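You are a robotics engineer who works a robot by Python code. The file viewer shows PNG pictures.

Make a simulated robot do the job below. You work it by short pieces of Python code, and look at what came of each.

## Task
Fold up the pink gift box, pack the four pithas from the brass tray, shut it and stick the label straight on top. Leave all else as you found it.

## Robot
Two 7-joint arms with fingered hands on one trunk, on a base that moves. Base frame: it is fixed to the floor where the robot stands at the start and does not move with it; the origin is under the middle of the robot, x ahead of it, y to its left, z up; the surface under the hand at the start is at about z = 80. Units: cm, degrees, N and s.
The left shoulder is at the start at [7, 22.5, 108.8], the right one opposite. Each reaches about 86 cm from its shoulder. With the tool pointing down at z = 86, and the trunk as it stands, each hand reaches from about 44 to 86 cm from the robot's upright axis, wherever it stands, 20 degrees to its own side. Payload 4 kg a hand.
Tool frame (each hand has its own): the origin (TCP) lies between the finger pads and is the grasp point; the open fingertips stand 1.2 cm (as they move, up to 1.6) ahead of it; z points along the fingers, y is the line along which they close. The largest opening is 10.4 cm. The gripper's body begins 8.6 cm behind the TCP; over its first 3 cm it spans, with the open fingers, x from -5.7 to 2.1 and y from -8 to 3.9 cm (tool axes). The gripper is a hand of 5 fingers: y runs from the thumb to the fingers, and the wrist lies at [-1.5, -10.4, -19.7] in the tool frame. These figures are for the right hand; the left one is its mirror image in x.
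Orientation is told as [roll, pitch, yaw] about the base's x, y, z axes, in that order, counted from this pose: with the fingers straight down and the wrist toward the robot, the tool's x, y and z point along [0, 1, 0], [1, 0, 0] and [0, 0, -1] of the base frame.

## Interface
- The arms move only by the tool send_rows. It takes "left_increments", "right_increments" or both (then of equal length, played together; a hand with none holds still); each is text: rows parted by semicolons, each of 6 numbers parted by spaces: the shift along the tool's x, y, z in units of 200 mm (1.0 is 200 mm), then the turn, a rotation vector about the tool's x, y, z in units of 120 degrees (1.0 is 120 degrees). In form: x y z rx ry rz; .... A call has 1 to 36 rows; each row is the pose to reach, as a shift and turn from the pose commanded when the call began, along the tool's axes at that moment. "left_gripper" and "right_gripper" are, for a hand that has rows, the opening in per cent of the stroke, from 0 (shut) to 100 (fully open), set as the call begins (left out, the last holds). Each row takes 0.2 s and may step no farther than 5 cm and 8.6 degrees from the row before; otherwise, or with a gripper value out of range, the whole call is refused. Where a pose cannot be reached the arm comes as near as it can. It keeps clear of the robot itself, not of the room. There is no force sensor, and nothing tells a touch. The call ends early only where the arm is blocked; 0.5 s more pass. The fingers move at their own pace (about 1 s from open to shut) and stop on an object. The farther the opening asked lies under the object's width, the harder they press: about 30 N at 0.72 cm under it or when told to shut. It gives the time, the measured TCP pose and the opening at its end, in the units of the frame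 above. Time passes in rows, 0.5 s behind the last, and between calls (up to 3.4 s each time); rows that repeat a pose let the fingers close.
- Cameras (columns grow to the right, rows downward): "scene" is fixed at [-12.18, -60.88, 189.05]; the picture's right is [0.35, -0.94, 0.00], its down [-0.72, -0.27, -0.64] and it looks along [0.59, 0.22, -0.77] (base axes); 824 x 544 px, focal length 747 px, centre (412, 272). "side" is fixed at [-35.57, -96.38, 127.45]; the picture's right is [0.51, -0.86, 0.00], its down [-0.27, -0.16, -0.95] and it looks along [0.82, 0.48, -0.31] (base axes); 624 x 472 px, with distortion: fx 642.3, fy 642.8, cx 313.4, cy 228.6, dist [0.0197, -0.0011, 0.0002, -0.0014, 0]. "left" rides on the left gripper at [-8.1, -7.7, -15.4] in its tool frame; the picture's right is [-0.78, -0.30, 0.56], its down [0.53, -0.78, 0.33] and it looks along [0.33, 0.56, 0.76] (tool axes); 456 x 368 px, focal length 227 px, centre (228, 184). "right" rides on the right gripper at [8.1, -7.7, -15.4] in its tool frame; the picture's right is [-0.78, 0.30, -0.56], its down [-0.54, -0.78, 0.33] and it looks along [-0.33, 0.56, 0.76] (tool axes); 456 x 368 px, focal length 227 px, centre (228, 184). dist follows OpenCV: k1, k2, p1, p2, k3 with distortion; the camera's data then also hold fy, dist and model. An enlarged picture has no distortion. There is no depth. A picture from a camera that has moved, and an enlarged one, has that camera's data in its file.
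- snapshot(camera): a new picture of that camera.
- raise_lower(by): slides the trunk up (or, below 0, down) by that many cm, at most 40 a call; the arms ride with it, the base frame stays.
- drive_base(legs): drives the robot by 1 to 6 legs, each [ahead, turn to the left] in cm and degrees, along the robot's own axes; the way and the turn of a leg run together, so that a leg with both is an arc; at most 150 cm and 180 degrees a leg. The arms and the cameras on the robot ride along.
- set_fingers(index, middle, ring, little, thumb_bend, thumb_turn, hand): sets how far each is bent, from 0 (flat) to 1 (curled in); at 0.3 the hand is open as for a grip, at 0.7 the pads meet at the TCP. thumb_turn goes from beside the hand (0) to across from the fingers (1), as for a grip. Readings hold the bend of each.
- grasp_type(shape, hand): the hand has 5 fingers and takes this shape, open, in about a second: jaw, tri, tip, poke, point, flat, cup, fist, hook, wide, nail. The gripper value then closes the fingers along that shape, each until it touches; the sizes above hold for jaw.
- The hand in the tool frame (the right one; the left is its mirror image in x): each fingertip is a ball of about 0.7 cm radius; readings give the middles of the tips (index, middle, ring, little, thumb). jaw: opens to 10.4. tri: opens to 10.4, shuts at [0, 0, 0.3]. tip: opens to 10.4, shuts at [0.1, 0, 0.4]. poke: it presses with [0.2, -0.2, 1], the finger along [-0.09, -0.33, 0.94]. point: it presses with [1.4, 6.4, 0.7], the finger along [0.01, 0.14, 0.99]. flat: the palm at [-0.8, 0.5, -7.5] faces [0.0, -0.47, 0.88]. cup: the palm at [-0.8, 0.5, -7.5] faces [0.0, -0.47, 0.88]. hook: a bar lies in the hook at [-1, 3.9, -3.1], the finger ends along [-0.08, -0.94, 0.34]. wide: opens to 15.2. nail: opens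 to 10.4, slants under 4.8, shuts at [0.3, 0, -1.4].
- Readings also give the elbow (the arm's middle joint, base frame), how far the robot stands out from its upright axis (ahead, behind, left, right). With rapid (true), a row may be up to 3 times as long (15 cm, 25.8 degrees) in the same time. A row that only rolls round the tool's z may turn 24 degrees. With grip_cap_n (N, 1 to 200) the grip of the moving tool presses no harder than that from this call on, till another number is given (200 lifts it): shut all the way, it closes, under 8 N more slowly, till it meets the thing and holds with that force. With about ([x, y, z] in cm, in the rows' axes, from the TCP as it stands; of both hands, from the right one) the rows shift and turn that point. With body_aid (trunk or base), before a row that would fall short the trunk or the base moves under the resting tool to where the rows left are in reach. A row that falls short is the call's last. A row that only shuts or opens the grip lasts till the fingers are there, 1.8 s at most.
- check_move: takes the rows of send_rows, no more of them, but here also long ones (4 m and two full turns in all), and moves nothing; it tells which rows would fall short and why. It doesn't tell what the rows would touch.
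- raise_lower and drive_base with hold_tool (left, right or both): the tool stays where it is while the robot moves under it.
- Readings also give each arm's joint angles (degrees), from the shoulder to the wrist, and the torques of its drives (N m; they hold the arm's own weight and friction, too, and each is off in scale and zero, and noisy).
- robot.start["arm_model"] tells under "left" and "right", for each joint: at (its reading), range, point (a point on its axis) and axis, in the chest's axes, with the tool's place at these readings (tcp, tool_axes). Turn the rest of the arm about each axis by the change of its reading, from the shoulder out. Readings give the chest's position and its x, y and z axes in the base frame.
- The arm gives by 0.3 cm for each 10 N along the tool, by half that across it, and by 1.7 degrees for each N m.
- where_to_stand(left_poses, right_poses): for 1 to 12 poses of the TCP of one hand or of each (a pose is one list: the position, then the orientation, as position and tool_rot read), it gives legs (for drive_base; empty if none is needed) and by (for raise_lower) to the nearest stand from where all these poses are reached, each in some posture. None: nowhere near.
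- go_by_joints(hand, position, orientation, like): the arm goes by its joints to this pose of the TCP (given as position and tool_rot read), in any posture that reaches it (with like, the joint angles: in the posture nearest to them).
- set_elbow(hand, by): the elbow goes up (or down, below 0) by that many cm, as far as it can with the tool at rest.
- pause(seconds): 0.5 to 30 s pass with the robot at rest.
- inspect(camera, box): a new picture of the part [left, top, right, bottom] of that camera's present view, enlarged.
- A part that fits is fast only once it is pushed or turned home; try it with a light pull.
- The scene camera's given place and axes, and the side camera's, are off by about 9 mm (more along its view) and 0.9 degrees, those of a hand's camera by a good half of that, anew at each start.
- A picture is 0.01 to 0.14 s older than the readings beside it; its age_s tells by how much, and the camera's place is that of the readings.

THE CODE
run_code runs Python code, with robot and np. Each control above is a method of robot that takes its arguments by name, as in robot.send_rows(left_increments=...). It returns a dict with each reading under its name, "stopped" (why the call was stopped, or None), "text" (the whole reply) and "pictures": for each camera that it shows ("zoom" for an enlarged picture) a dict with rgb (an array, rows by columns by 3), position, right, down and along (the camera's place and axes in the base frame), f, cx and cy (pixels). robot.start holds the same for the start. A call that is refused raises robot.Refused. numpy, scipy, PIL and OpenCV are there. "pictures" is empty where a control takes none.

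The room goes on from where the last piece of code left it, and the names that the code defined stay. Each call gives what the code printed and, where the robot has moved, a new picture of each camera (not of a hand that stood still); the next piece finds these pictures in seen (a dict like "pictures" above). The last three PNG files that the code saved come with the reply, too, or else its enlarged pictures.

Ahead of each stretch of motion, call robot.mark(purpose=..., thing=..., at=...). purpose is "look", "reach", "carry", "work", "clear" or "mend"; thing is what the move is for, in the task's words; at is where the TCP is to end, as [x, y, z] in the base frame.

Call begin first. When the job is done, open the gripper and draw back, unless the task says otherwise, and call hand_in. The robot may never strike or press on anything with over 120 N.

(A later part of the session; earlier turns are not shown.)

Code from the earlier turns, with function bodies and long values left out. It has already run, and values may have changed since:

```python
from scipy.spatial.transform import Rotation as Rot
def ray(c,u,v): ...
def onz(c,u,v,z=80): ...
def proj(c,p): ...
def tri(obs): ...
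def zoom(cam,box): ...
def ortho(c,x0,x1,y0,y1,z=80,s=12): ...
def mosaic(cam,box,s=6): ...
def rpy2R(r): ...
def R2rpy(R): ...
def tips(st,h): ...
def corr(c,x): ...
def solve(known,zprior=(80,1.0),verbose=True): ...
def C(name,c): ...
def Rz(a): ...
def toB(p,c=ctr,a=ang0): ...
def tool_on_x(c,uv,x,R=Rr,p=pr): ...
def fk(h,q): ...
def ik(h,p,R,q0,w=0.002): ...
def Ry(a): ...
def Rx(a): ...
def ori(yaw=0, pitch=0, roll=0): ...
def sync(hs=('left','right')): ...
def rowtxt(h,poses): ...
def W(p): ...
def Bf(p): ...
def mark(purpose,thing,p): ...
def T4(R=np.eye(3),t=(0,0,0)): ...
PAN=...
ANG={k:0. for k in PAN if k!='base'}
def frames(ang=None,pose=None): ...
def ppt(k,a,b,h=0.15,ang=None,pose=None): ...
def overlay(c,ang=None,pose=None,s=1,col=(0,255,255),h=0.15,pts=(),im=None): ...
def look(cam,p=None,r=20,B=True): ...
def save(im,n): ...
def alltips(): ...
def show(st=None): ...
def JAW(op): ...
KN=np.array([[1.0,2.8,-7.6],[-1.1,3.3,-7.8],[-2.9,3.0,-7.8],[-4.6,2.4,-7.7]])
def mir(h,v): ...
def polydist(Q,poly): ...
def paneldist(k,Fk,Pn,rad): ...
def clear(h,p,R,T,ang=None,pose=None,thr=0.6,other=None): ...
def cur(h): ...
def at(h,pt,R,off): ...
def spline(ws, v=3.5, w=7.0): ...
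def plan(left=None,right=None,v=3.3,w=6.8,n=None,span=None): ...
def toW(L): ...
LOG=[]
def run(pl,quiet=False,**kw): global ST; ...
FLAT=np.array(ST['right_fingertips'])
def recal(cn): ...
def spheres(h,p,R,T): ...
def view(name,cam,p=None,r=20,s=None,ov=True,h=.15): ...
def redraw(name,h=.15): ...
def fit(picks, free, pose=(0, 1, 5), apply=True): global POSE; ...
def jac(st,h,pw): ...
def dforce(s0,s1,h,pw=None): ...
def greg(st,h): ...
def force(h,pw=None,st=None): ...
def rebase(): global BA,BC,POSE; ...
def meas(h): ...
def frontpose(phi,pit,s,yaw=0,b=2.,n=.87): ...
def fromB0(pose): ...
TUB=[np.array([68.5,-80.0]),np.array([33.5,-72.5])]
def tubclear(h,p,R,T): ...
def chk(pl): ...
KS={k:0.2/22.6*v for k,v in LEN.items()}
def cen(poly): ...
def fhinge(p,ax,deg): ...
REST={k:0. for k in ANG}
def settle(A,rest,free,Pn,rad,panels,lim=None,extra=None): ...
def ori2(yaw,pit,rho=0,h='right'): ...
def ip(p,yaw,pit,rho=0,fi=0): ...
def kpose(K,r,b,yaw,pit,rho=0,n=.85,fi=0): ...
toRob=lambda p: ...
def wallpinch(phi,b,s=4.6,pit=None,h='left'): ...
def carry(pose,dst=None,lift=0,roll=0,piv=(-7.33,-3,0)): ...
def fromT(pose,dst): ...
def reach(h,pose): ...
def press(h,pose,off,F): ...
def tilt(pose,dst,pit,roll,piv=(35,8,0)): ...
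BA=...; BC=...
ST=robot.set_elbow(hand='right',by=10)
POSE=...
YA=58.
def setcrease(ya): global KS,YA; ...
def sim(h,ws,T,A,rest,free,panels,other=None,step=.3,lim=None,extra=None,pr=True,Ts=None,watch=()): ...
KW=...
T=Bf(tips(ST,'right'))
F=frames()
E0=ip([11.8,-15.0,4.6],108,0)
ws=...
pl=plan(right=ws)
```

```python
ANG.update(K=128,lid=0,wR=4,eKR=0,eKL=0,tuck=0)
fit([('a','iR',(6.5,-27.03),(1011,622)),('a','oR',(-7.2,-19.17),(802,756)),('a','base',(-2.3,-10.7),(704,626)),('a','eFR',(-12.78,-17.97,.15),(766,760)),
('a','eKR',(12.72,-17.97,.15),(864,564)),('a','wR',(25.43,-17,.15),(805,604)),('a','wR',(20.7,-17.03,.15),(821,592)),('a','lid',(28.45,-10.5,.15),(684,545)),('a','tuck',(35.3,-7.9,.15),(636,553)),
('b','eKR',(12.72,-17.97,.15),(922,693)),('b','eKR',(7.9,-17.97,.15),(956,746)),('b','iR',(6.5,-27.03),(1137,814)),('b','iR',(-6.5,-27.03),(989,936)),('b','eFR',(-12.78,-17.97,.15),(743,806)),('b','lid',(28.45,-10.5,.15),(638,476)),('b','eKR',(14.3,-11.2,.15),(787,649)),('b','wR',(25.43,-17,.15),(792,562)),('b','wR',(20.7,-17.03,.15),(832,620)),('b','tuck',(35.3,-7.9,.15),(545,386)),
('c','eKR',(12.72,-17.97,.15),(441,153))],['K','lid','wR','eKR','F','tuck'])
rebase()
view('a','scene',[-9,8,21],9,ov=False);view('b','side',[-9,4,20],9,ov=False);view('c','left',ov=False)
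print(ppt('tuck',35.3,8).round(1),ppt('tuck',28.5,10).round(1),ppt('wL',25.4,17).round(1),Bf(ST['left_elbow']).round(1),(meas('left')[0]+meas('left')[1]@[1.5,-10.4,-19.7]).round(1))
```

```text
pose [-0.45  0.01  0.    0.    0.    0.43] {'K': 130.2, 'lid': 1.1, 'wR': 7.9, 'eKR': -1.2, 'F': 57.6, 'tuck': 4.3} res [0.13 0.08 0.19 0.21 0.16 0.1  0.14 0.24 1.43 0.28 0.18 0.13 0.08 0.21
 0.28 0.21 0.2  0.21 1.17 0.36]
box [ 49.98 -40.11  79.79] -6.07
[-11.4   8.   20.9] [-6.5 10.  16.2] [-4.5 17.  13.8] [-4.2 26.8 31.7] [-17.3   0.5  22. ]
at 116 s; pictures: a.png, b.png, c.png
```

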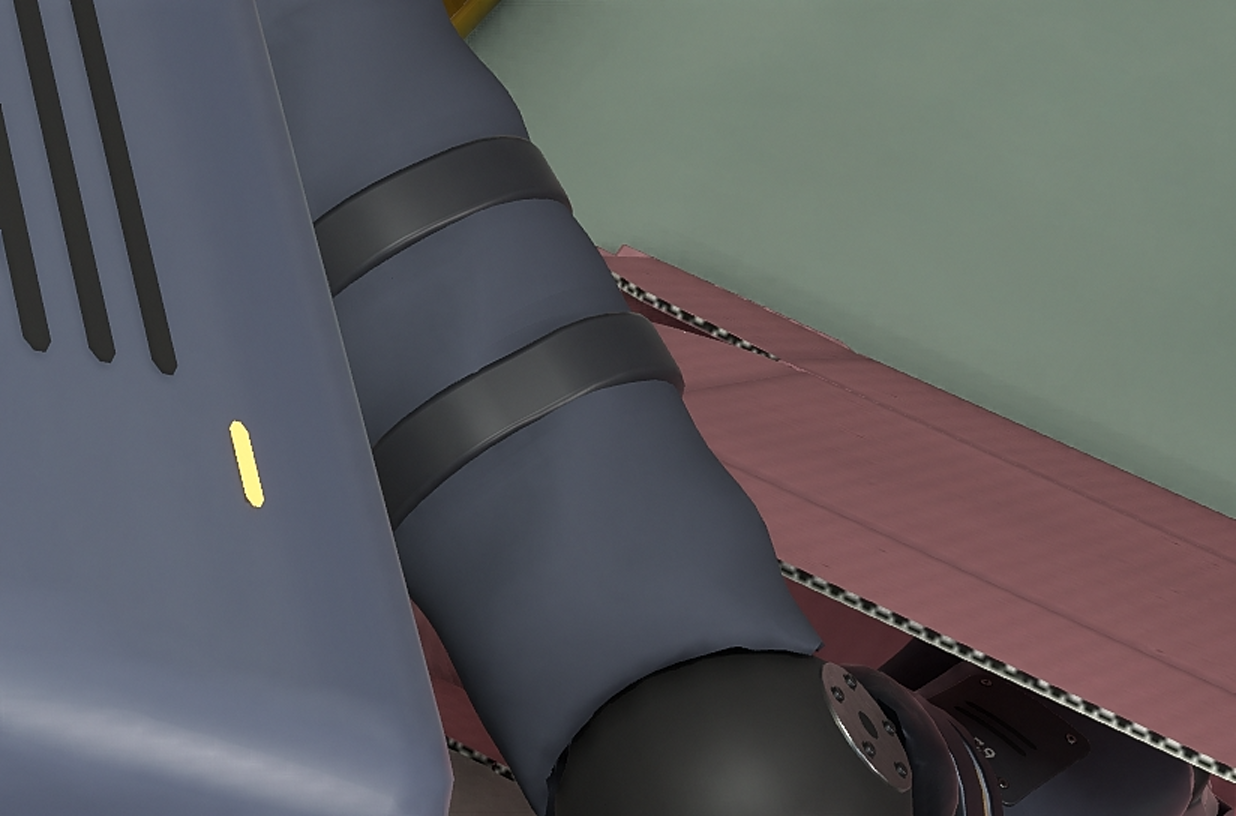

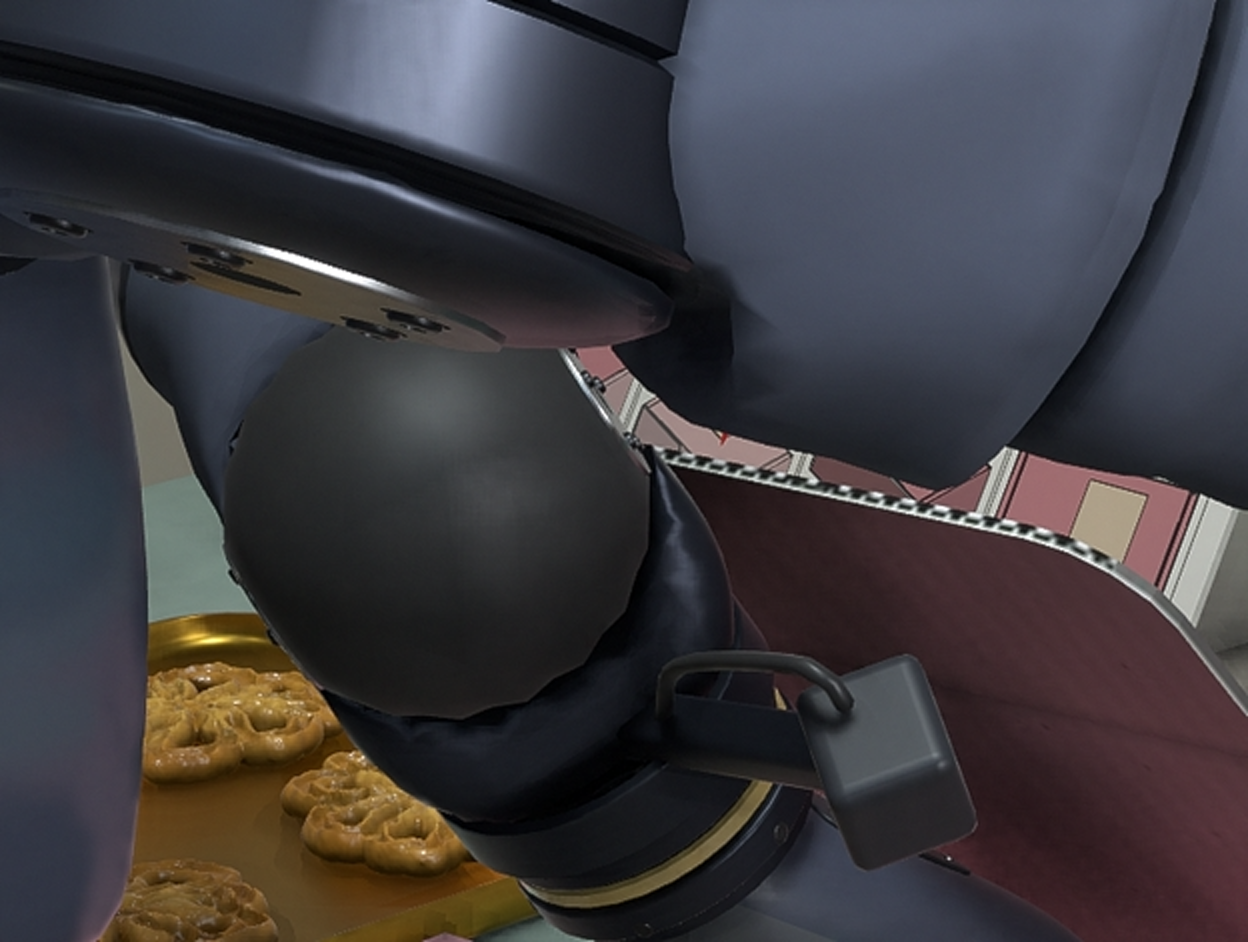

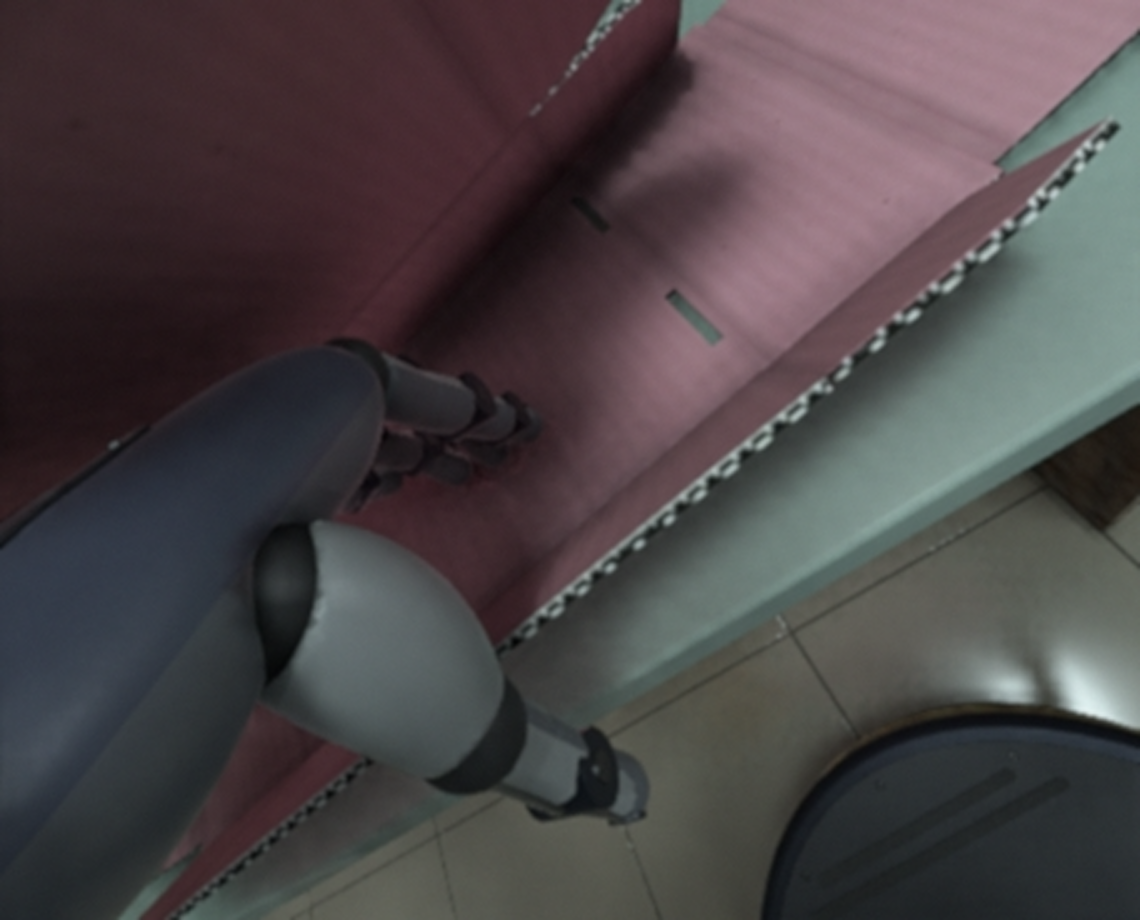

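```python
import inspect as _i
print(ANG, POSE, BC, BA)
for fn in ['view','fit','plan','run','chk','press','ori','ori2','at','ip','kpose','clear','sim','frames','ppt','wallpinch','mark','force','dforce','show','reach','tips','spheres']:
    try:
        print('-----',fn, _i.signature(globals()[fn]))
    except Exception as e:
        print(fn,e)
s=robot.snapshot(camera='scene'); s2=robot.snapshot(camera='side')
from PIL import Image
Image.fromarray(s['pictures']['scene']['rgb']).save('a.png'); Image.fromarray(s2['pictures']['side']['rgb']).save('b.png')
print(s['text'])
```

```text
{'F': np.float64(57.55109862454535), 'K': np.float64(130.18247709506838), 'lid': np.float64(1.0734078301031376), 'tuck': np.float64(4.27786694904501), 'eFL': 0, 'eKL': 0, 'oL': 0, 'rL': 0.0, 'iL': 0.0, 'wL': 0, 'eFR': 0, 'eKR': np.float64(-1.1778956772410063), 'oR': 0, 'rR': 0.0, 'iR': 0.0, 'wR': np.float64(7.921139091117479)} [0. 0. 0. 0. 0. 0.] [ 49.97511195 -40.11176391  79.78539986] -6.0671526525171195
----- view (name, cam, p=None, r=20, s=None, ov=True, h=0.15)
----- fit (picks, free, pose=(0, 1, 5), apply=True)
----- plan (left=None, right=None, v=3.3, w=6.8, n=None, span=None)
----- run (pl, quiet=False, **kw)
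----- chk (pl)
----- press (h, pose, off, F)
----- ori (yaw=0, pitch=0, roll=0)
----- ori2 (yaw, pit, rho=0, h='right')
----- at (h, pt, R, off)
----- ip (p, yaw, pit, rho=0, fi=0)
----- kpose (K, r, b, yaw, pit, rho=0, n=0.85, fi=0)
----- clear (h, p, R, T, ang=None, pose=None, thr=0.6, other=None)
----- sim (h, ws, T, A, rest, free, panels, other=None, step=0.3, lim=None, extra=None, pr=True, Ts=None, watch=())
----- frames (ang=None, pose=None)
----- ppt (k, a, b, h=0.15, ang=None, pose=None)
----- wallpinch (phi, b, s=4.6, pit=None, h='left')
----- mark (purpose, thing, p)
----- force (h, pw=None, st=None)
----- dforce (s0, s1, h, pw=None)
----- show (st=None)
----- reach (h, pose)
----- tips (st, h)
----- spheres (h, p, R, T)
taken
at 118 s; pictures: a.png, b.png
```

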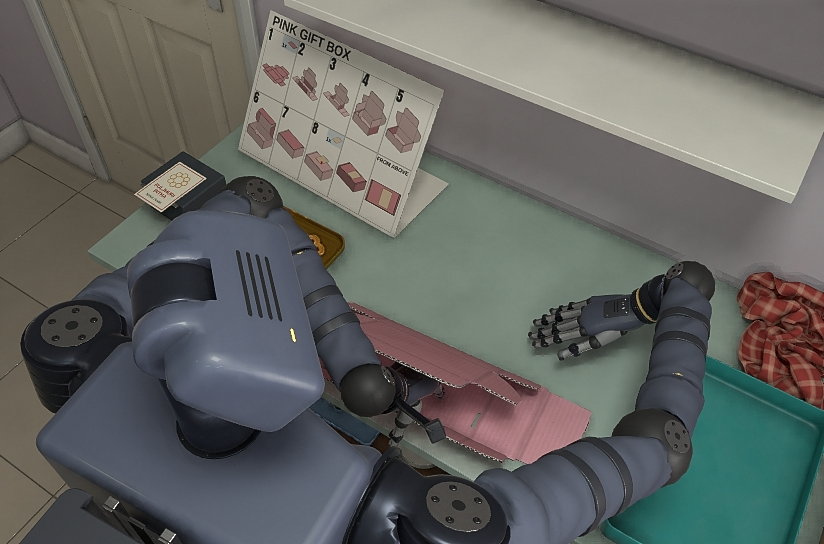

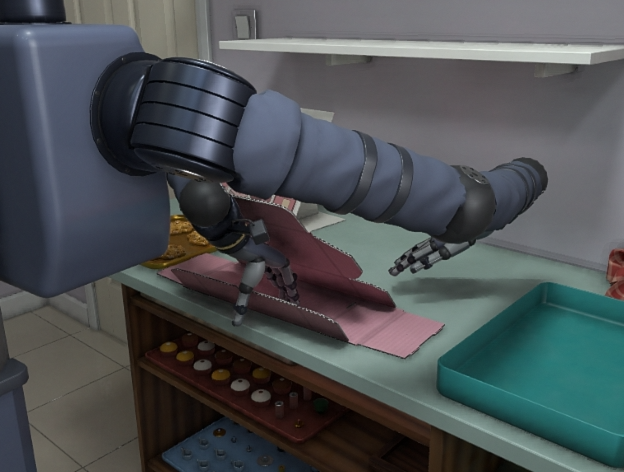

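```python
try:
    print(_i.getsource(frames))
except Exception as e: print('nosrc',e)
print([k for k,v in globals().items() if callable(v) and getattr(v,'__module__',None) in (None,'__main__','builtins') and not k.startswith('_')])
print(PAN); print(REST)
show()
z=robot.inspect(camera='scene',box=[300,270,480,420]); Image.fromarray(z['pictures']['zoom']['rgb']).save('a.png')
z=robot.inspect(camera='side',box=[150,140,400,340]); Image.fromarray(z['pictures']['zoom']['rgb']).save('b.png')
z=robot.snapshot(camera='right'); Image.fromarray(z['pictures']['right']['rgb']).resize((912,736)).save('c.png')
```

```text
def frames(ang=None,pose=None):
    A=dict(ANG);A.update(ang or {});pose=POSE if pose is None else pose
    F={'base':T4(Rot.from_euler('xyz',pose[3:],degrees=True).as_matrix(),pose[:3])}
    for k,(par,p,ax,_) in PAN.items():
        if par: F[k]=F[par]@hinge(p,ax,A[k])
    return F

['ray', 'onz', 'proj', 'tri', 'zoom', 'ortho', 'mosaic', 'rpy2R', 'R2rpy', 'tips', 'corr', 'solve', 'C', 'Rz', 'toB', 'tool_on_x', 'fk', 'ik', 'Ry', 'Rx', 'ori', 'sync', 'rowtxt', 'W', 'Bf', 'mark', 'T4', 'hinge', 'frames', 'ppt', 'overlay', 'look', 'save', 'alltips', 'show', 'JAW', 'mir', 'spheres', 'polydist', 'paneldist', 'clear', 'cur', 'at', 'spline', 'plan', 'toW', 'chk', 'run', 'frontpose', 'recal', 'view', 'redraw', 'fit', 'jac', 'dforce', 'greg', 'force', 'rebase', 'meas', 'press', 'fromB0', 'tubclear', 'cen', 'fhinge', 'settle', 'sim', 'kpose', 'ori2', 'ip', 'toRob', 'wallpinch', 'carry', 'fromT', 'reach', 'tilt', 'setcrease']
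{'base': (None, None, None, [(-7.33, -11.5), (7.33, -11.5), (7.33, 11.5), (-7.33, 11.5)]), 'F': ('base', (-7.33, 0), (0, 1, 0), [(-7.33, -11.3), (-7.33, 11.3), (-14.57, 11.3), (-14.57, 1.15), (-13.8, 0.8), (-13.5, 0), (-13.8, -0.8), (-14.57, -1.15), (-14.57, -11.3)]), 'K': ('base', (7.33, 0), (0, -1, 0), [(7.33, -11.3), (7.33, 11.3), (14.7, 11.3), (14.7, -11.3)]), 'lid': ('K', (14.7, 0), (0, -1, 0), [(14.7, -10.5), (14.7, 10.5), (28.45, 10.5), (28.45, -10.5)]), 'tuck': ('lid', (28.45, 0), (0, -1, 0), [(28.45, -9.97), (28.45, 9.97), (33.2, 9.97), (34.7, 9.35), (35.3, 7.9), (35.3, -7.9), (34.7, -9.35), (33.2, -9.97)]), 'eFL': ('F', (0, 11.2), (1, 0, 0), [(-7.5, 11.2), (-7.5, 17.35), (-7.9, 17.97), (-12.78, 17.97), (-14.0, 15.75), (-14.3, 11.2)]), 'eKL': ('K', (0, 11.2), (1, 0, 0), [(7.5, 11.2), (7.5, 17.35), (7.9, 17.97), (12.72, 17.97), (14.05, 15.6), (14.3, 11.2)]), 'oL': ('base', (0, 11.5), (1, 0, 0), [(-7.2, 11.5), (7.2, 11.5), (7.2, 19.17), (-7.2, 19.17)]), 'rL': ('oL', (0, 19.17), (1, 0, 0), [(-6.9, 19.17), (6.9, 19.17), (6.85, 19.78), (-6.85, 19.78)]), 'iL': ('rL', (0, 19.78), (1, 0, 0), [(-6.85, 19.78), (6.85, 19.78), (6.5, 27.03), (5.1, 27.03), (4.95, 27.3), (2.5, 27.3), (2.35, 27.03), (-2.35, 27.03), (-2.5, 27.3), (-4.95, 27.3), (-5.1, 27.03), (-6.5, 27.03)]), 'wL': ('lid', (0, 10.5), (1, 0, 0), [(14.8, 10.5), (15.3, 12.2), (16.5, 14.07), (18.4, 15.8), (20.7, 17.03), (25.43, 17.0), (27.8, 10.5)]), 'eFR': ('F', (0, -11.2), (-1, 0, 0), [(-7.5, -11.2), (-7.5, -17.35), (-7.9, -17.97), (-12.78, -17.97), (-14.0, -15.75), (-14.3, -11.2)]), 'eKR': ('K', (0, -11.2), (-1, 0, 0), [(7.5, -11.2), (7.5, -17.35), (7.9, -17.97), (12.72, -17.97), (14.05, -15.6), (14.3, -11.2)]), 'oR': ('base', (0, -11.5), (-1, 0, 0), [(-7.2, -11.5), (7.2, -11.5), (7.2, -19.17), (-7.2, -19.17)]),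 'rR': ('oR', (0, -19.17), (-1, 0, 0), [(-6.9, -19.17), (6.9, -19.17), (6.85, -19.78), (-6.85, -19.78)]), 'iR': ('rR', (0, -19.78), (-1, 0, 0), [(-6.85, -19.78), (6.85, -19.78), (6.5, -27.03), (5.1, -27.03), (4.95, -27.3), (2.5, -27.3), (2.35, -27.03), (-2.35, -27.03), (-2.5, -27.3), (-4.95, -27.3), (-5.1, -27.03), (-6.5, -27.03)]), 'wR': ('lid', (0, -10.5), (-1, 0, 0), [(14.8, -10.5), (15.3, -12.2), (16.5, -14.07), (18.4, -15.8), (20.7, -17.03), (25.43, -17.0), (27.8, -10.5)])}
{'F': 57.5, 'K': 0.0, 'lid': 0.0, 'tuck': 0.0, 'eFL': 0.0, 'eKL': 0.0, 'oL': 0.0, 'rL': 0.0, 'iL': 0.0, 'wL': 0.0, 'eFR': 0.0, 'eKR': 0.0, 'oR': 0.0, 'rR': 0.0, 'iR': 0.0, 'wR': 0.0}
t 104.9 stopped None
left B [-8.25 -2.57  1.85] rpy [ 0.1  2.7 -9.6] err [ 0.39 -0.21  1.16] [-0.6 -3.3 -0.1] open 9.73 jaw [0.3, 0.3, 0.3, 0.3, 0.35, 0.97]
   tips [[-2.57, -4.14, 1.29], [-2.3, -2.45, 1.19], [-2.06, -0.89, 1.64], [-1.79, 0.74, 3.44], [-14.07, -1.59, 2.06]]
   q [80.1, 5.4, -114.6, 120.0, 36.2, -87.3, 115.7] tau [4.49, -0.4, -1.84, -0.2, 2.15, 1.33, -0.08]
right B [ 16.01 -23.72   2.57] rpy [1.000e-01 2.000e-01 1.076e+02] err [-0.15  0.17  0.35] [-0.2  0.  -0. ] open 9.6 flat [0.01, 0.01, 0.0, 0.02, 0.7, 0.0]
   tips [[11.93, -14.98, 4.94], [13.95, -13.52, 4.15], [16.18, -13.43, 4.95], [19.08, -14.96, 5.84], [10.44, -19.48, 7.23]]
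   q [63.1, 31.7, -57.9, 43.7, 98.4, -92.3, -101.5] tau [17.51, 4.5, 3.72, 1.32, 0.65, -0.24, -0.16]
at 122 s; pictures: a.png, b.png, c.png
```

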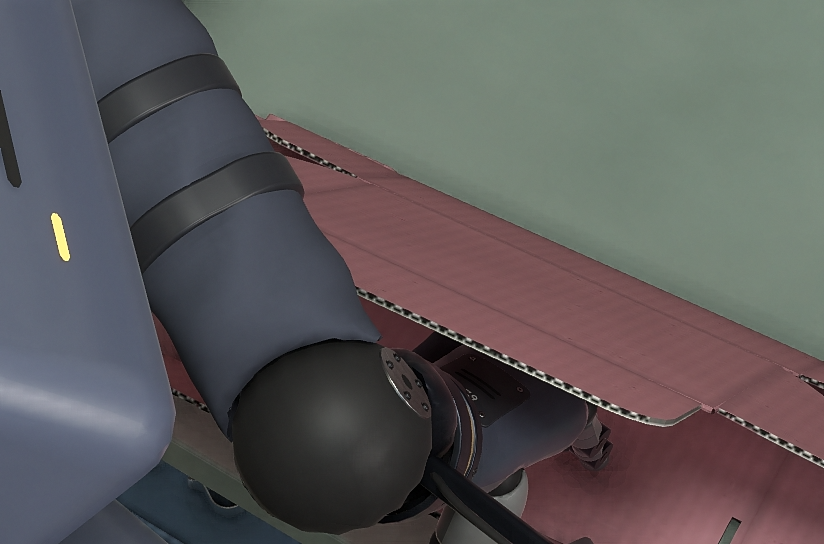

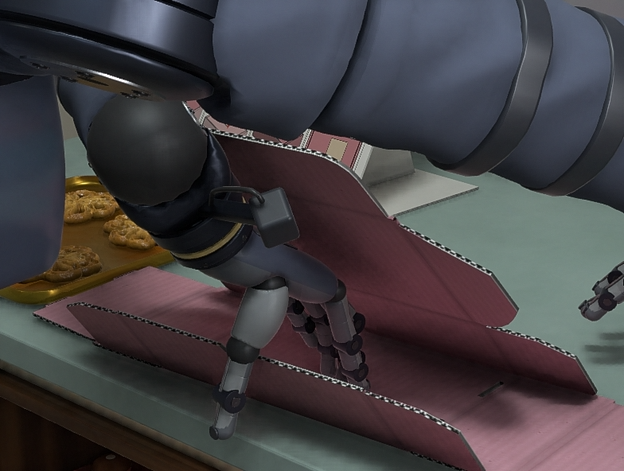

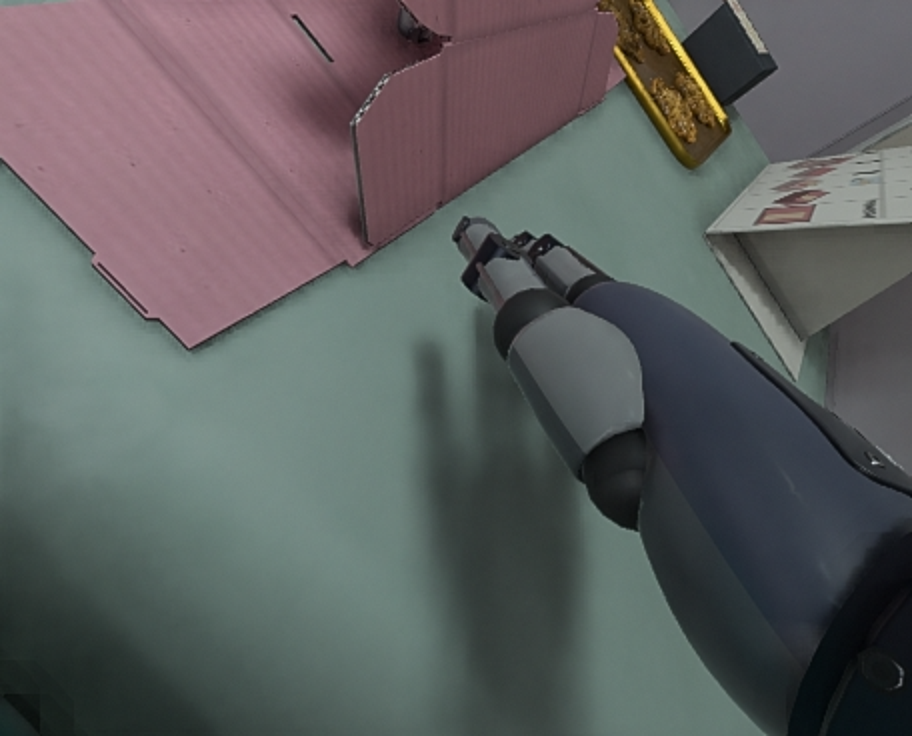

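```python
_,Jw=jac(ST,'left',np.zeros(3));S_=Bf(Jw[1][1]);E_=Bf(Jw[3][1]);W_=Bf(Jw[5][1]);print(S_.round(1),E_.round(1),W_.round(1),Bf(ST['left_elbow']).round(1))
ax=(W_-S_)/np.linalg.norm(W_-S_)
def segd(p,a,b):
    t=np.clip((p-a)@(b-a)/((b-a)@(b-a)),0,1);return np.linalg.norm(p-a-t*(b-a))
for d in (-40,-30,-20,-10,0,10,20,30,40):
    E=S_+Rot.from_rotvec(ax*np.radians(d)).apply(E_-S_);o=[]
    for K in (135,130,125,120,115,110,100):
        F=frames({'K':K});o.append(min(segd((F['tuck']@[a,b,.15,1])[:3],E,W_) for a,b in [(35.3,7.9),(34.7,9.35),(33.2,9.97),(35.3,6),(35.3,4),(35.3,2),(35.3,0)]))
    print(d,E.round(1),np.round(o,1))
view('a','scene',[-8,4,18],r=13);view('b','left');
```

```text
[-36.8  25.7  38. ] [-4.4 27.1 31.6] [-17.4   0.5  22.1] [-4.2 26.8 31.7]
-40 [-12.8  30.6  15.8] [ 3.4  4.9  7.1  9.4 11.8 14.2 18.8]
-30 [-9.8 30.5 19.4] [ 3.2  4.1  6.   8.2 10.5 12.8 17.3]
-20 [-7.4 29.9 23.4] [ 3.6  3.7  5.1  7.   9.1 11.4 15.7]
-10 [-5.6 28.8 27.5] [ 4.4  3.9  4.7  6.2  8.1 10.1 14.4]
0 [-4.4 27.1 31.6] [ 4.9  4.5  4.8  6.   7.5  9.3 13.3]
10 [-3.8 24.9 35.7] [ 5.1  5.1  5.4  6.1  7.5  9.1 12.8]
20 [-3.9 22.4 39.6] [ 5.2  5.5  6.1  6.8  7.9  9.5 13.1]
30 [-4.7 19.5 43.1] [ 5.2  5.8  6.6  7.6  8.8 10.2 13.8]
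40 [-6.1 16.4 46.3] [ 5.2  6.   7.1  8.3  9.8 11.3 15. ]
at 126 s; pictures: a.png, b.png
```

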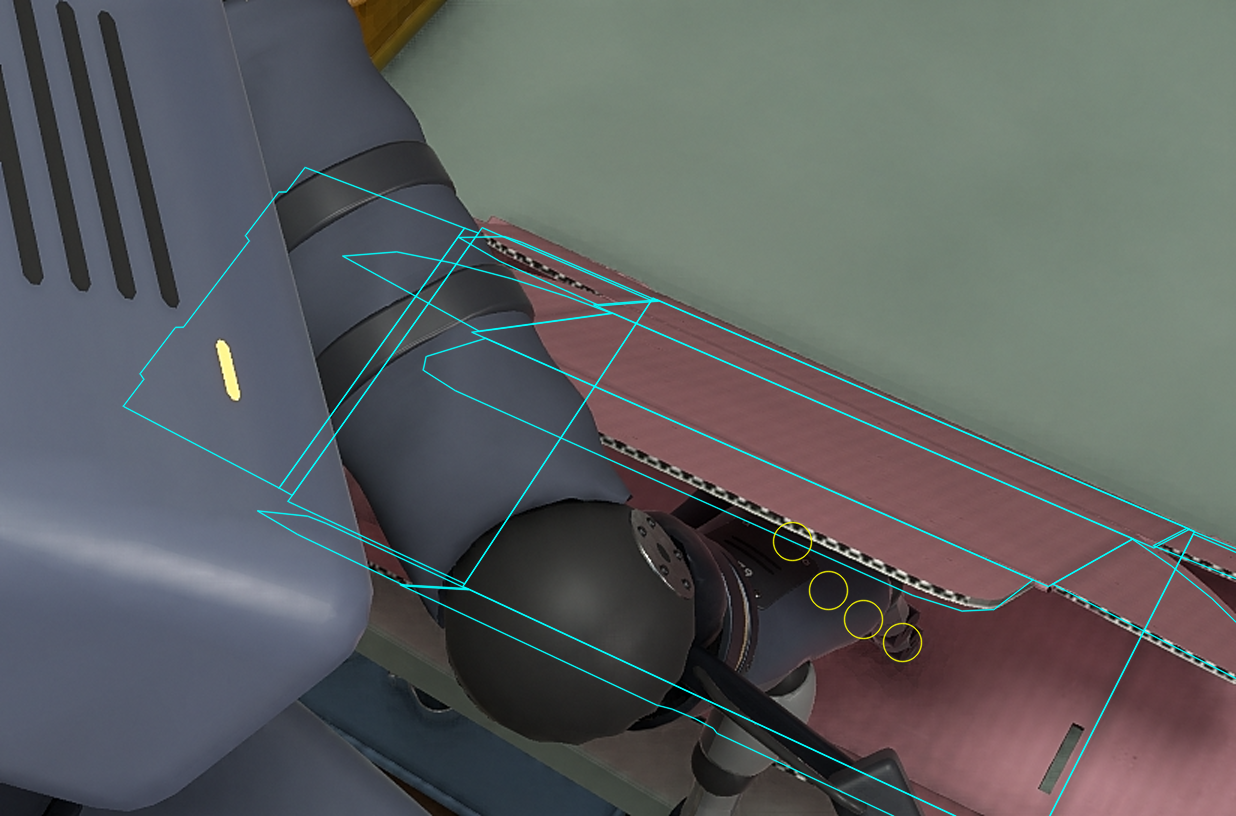

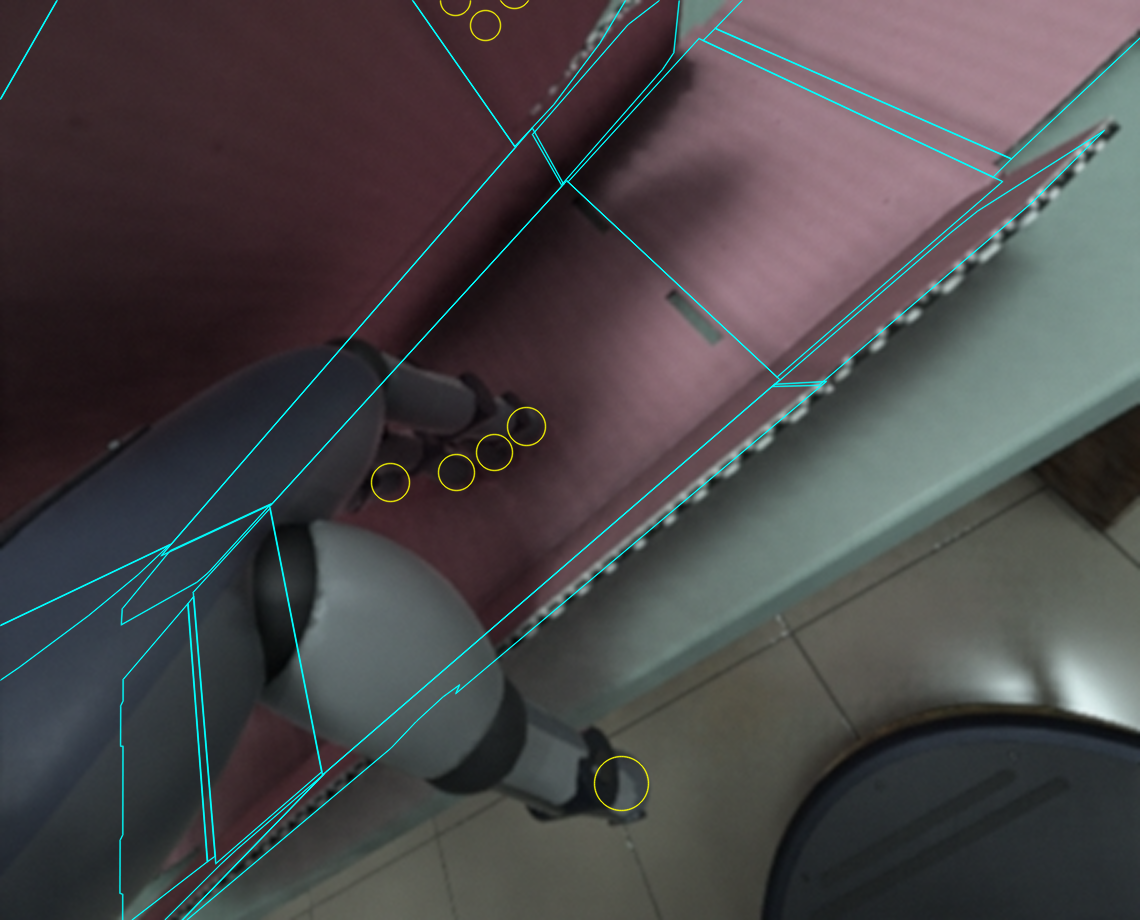

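```python
mark('mend','pink gift box',meas('left')[0])
ST=robot.set_elbow(hand='left',by=6);LOG.append({x:y for x,y in ST.items() if x!='pictures'});print(ST['text'][:300].split('time_s')[0]);show();print(Bf(ST['left_elbow']),force('left'))
view('a','scene',[-2,0,12],r=22);view('b','side',[-2,0,12],r=22)
```

```text
t 127.5 stopped None
left B [-8.26 -2.56  1.84] rpy [ 0.1  2.7 -9.4] err [ 0.37 -0.19  1.15] [-0.6 -3.3  0.1] open 9.7 jaw [0.3, 0.3, 0.3, 0.3, 0.35, 0.97]
   tips [[-2.58, -4.1, 1.28], [-2.31, -2.41, 1.18], [-2.08, -0.85, 1.63], [-1.82, 0.78, 3.43], [-14.09, -1.59, 2.05]]
   q [91.6, -0.7, -122.7, 120.3, 42.3, -79.2, 126.0] tau [4.04, -1.09, -1.47, 0.38, 2.07, 2.05, -0.18]
right B [ 16.05 -23.66   2.43] rpy [1.000e-01 3.000e-01 1.076e+02] err [-0.12  0.23  0.21] [-0.3  0.  -0. ] open 9.6 flat [0.01, 0.01, 0.0, 0.02, 0.7, 0.0]
   tips [[11.96, -14.92, 4.79], [13.98, -13.46, 3.99], [16.21, -13.37, 4.8], [19.11, -14.9, 5.69], [10.47, -19.41, 7.08]]
   q [64.3, 32.3, -61.0, 44.0, 100.9, -91.5, -101.3] tau [17.27, 4.64, 4.27, 0.99, 0.72, -0.2, -0.15]
[-3.47012514 23.51671664 37.59460014] (array([ -3.8,  -3.4, -30. ]), array([ 0.3 ,  1.02,  1.12, -1.17,  0.22,  0.04,  0.  ]))
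at 131 s; pictures: scene, side, a.png, b.png
```

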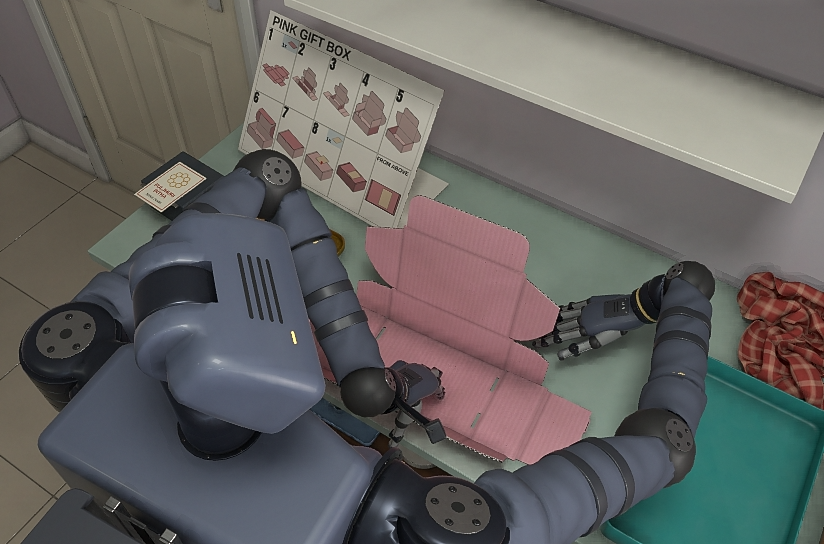

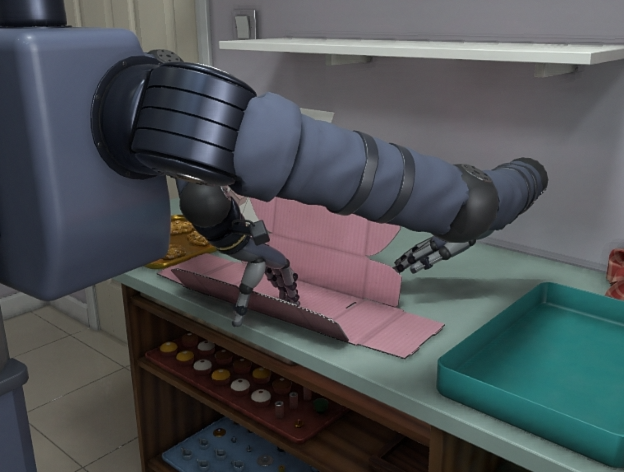

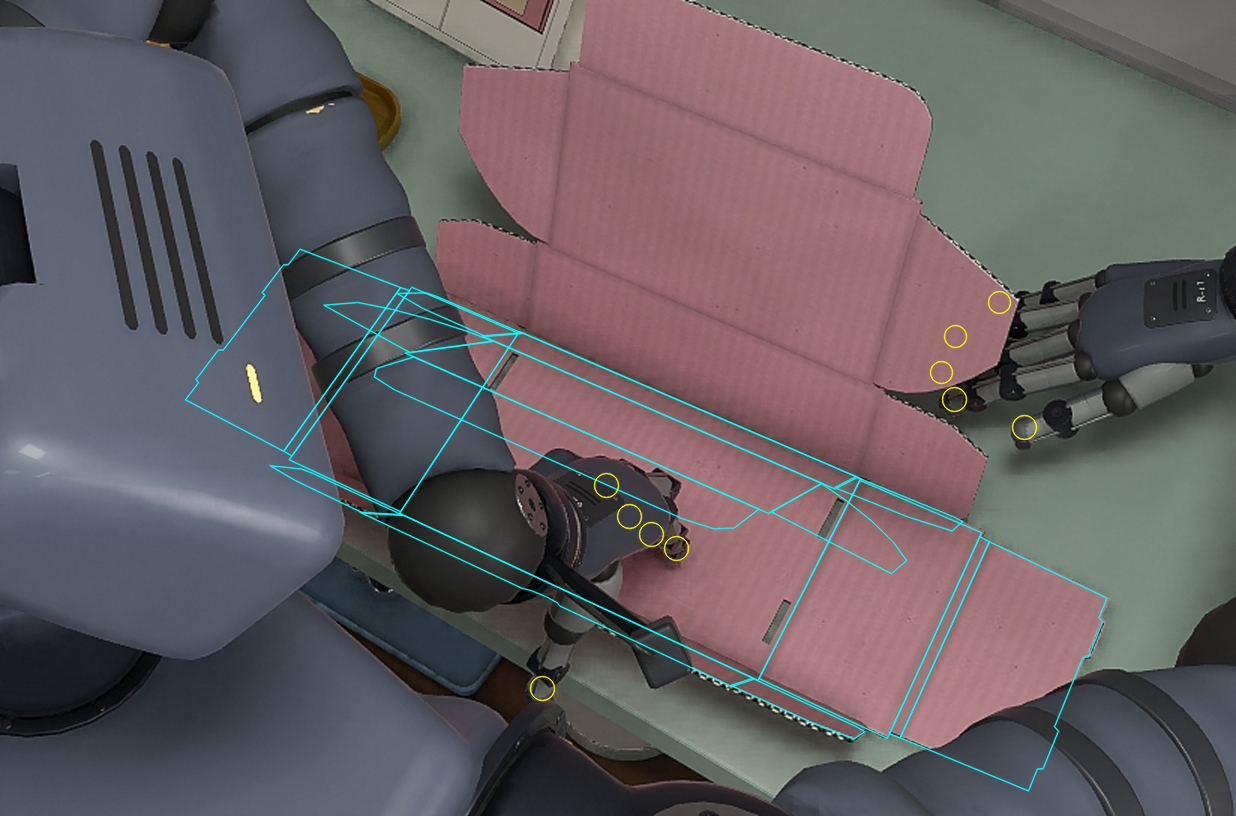

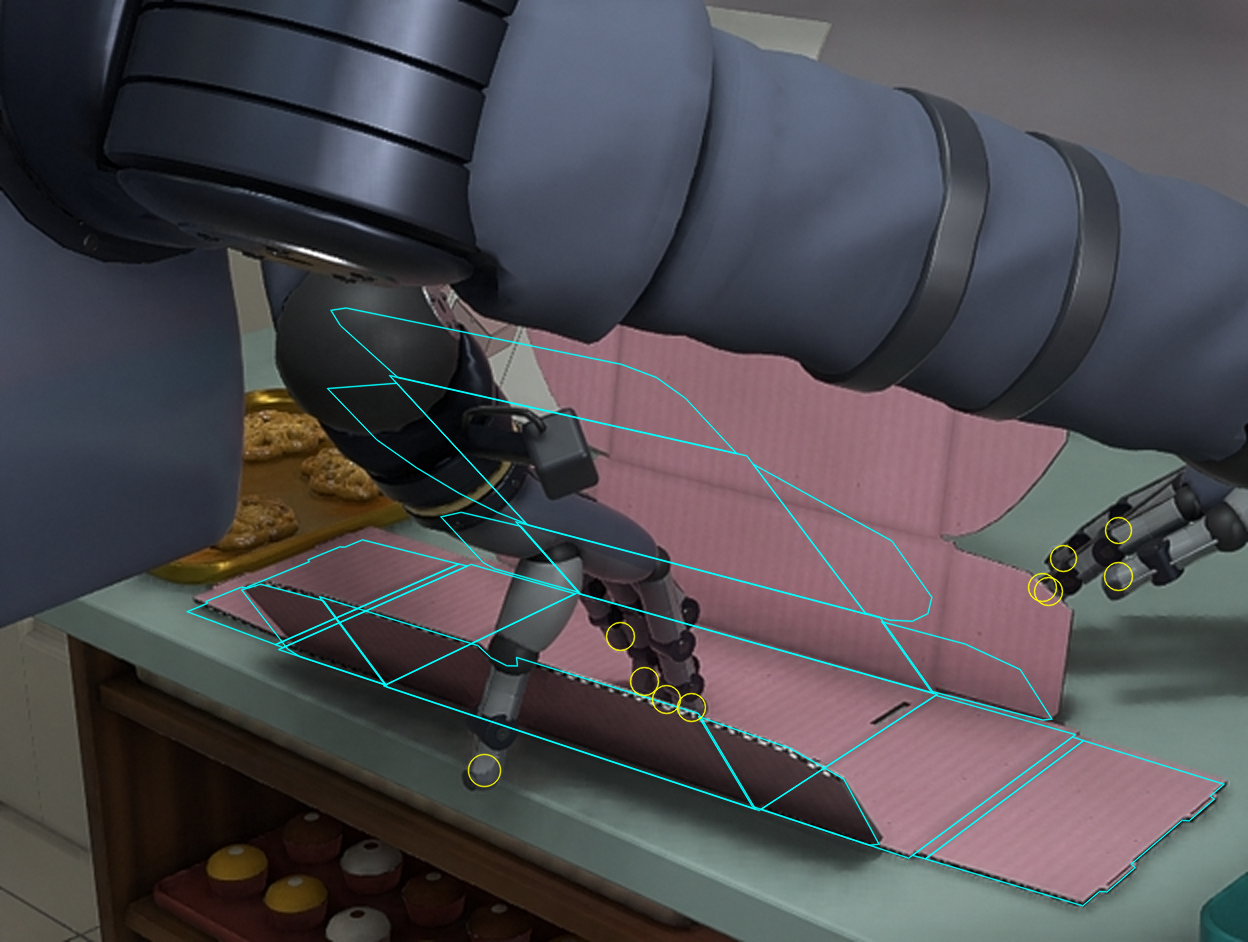

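```python
ANG['K']=72
fit([('a','lid',(28.45,10.5),(571,63)),('a','lid',(28.45,-10.5),(921,202)),('a','lid',(14.7,10.5),(538,240)),('a','lid',(14.7,-10.5),(876,385)),('a','wR',(25.43,-17),(1017,297)),('a','wL',(25.43,17),(465,67)),('a','eKR',(12.72,-17.97),(987,458)),('a','eKL',(12.72,17.97),(440,221)),('a','iR',(6.85,-19.78),(989,541)),('a','iR',(6.5,-27.03),(1107,598)),('b','iR',(6.5,-27.03),(1226,782)),('b','iR',(-6.5,-27.03),(1083,903)),('b','lid',(14.7,-10.5),(942,538)),('b','eKR',(12.72,-17.97),(1073,608))],['K','lid','wR','wL','eKR','eKL'])
view('a','scene',[4,0,12],r=22);view('b','side',[-2,20,3],r=10);view('c','right')
```

```text
pose [ 0.29  0.02  0.    0.    0.   -0.67] {'K': 76.5, 'lid': 1.7, 'wR': 6.0, 'wL': 2.0, 'eKR': -1.6, 'eKL': -1.9} res [0.02 0.08 0.71 0.32 0.03 0.01 0.05 0.07 0.13 0.07 0.04 0.11 0.18 0.35]
at 137 s; pictures: a.png, b.png, c.png
```

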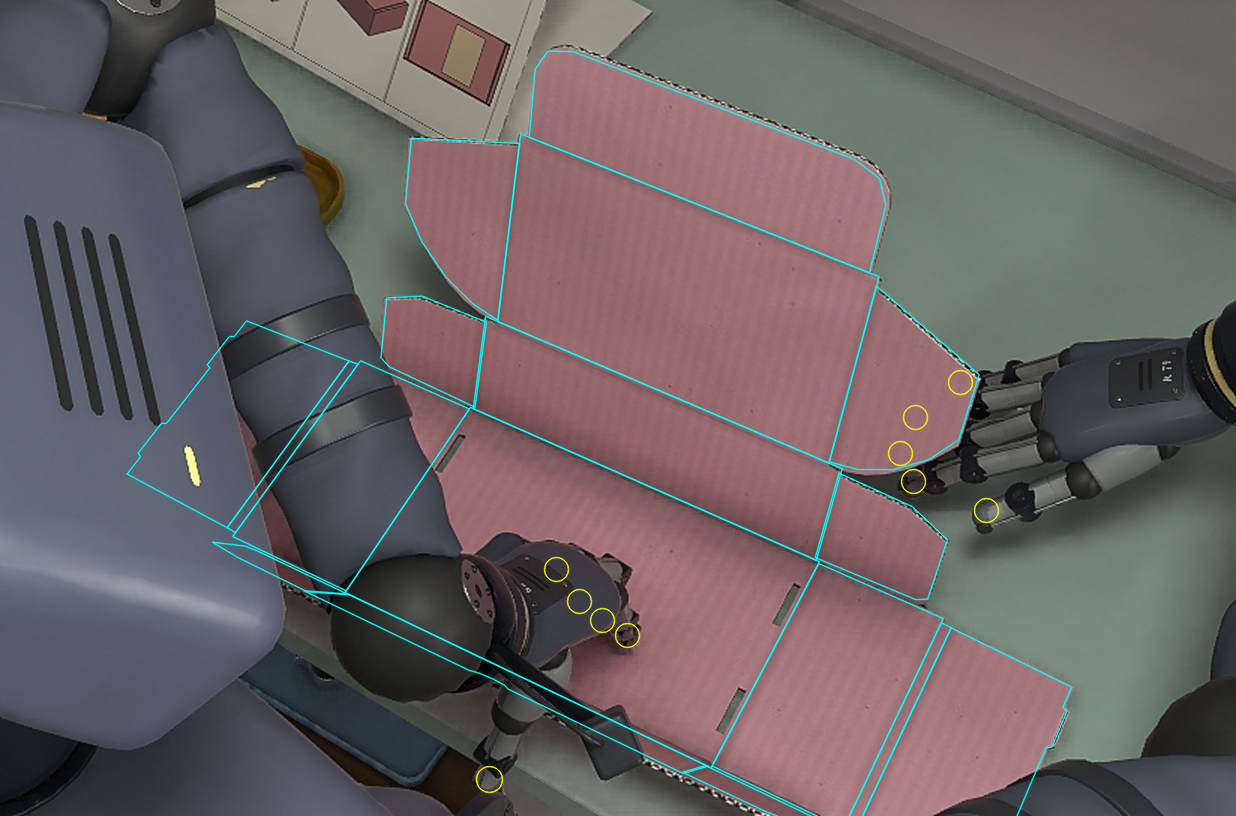

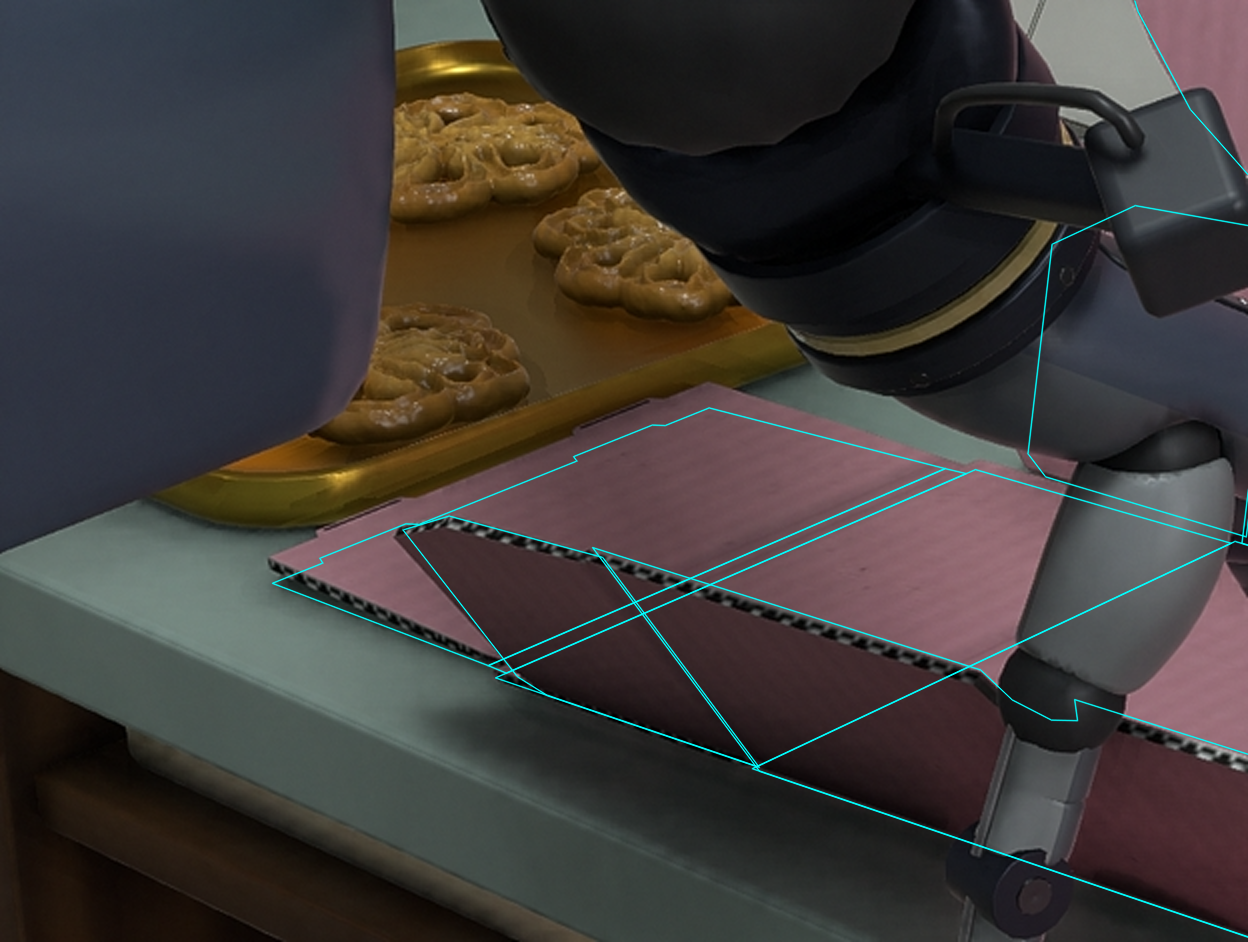

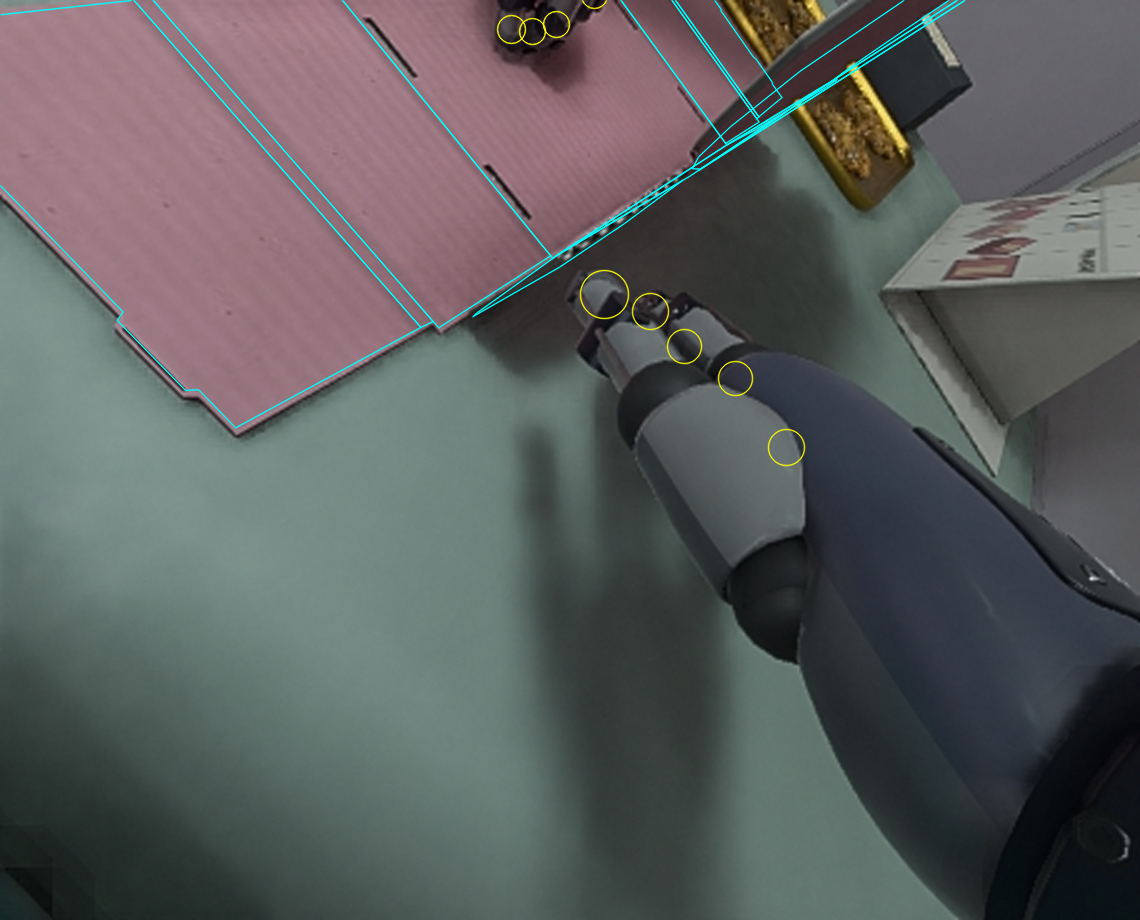

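```python
rebase();setcrease(60);REST.update(K=79.5,lid=1.7,wR=6,wL=2,eKR=-1.6,eKL=-1.9,F=57.6);ANG['iL']=4;REST['iL']=4
print(KN,YA,KS,TUB,[Bf([*t,84.6]).round(1) for t in TUB])
view('a','scene',[-8,-22,0],r=16,ov=False);view('b','side',[-8,-22,0],r=16,ov=False)
```

```text
box [ 50.27 -40.12  79.79] -6.74
[[ 1.   2.8 -7.6]
 [-1.1  3.3 -7.8]
 [-2.9  3.  -7.8]
 [-4.6  2.4 -7.7]] 60 {'F': np.float64(0.19098593171027445), 'K': np.float64(0.19098593171027445), 'lid': np.float64(0.17746480380158244), 'tuck': np.float64(0.16901409885864996), 'eFL': np.float64(0.057464793611940984), 'eKL': np.float64(0.057464793611940984), 'oL': np.float64(0.12169015117822797), 'rL': np.float64(0.11661972821246848), 'iL': np.float64(0.11577465771817522), 'wL': np.float64(0.10985916425812246), 'eFR': np.float64(0.057464793611940984), 'eKR': np.float64(0.057464793611940984), 'oR': np.float64(0.12169015117822797), 'rR': np.float64(0.11661972821246848), 'iR': np.float64(0.11577465771817522), 'wR': np.float64(0.10985916425812246)} [array([ 68.5, -80. ]), array([ 33.5, -72.5])] [array([ 22.8, -37.5,   4.8]), array([-12.9, -34.1,   4.8])]
at 141 s; pictures: a.png, b.png
```

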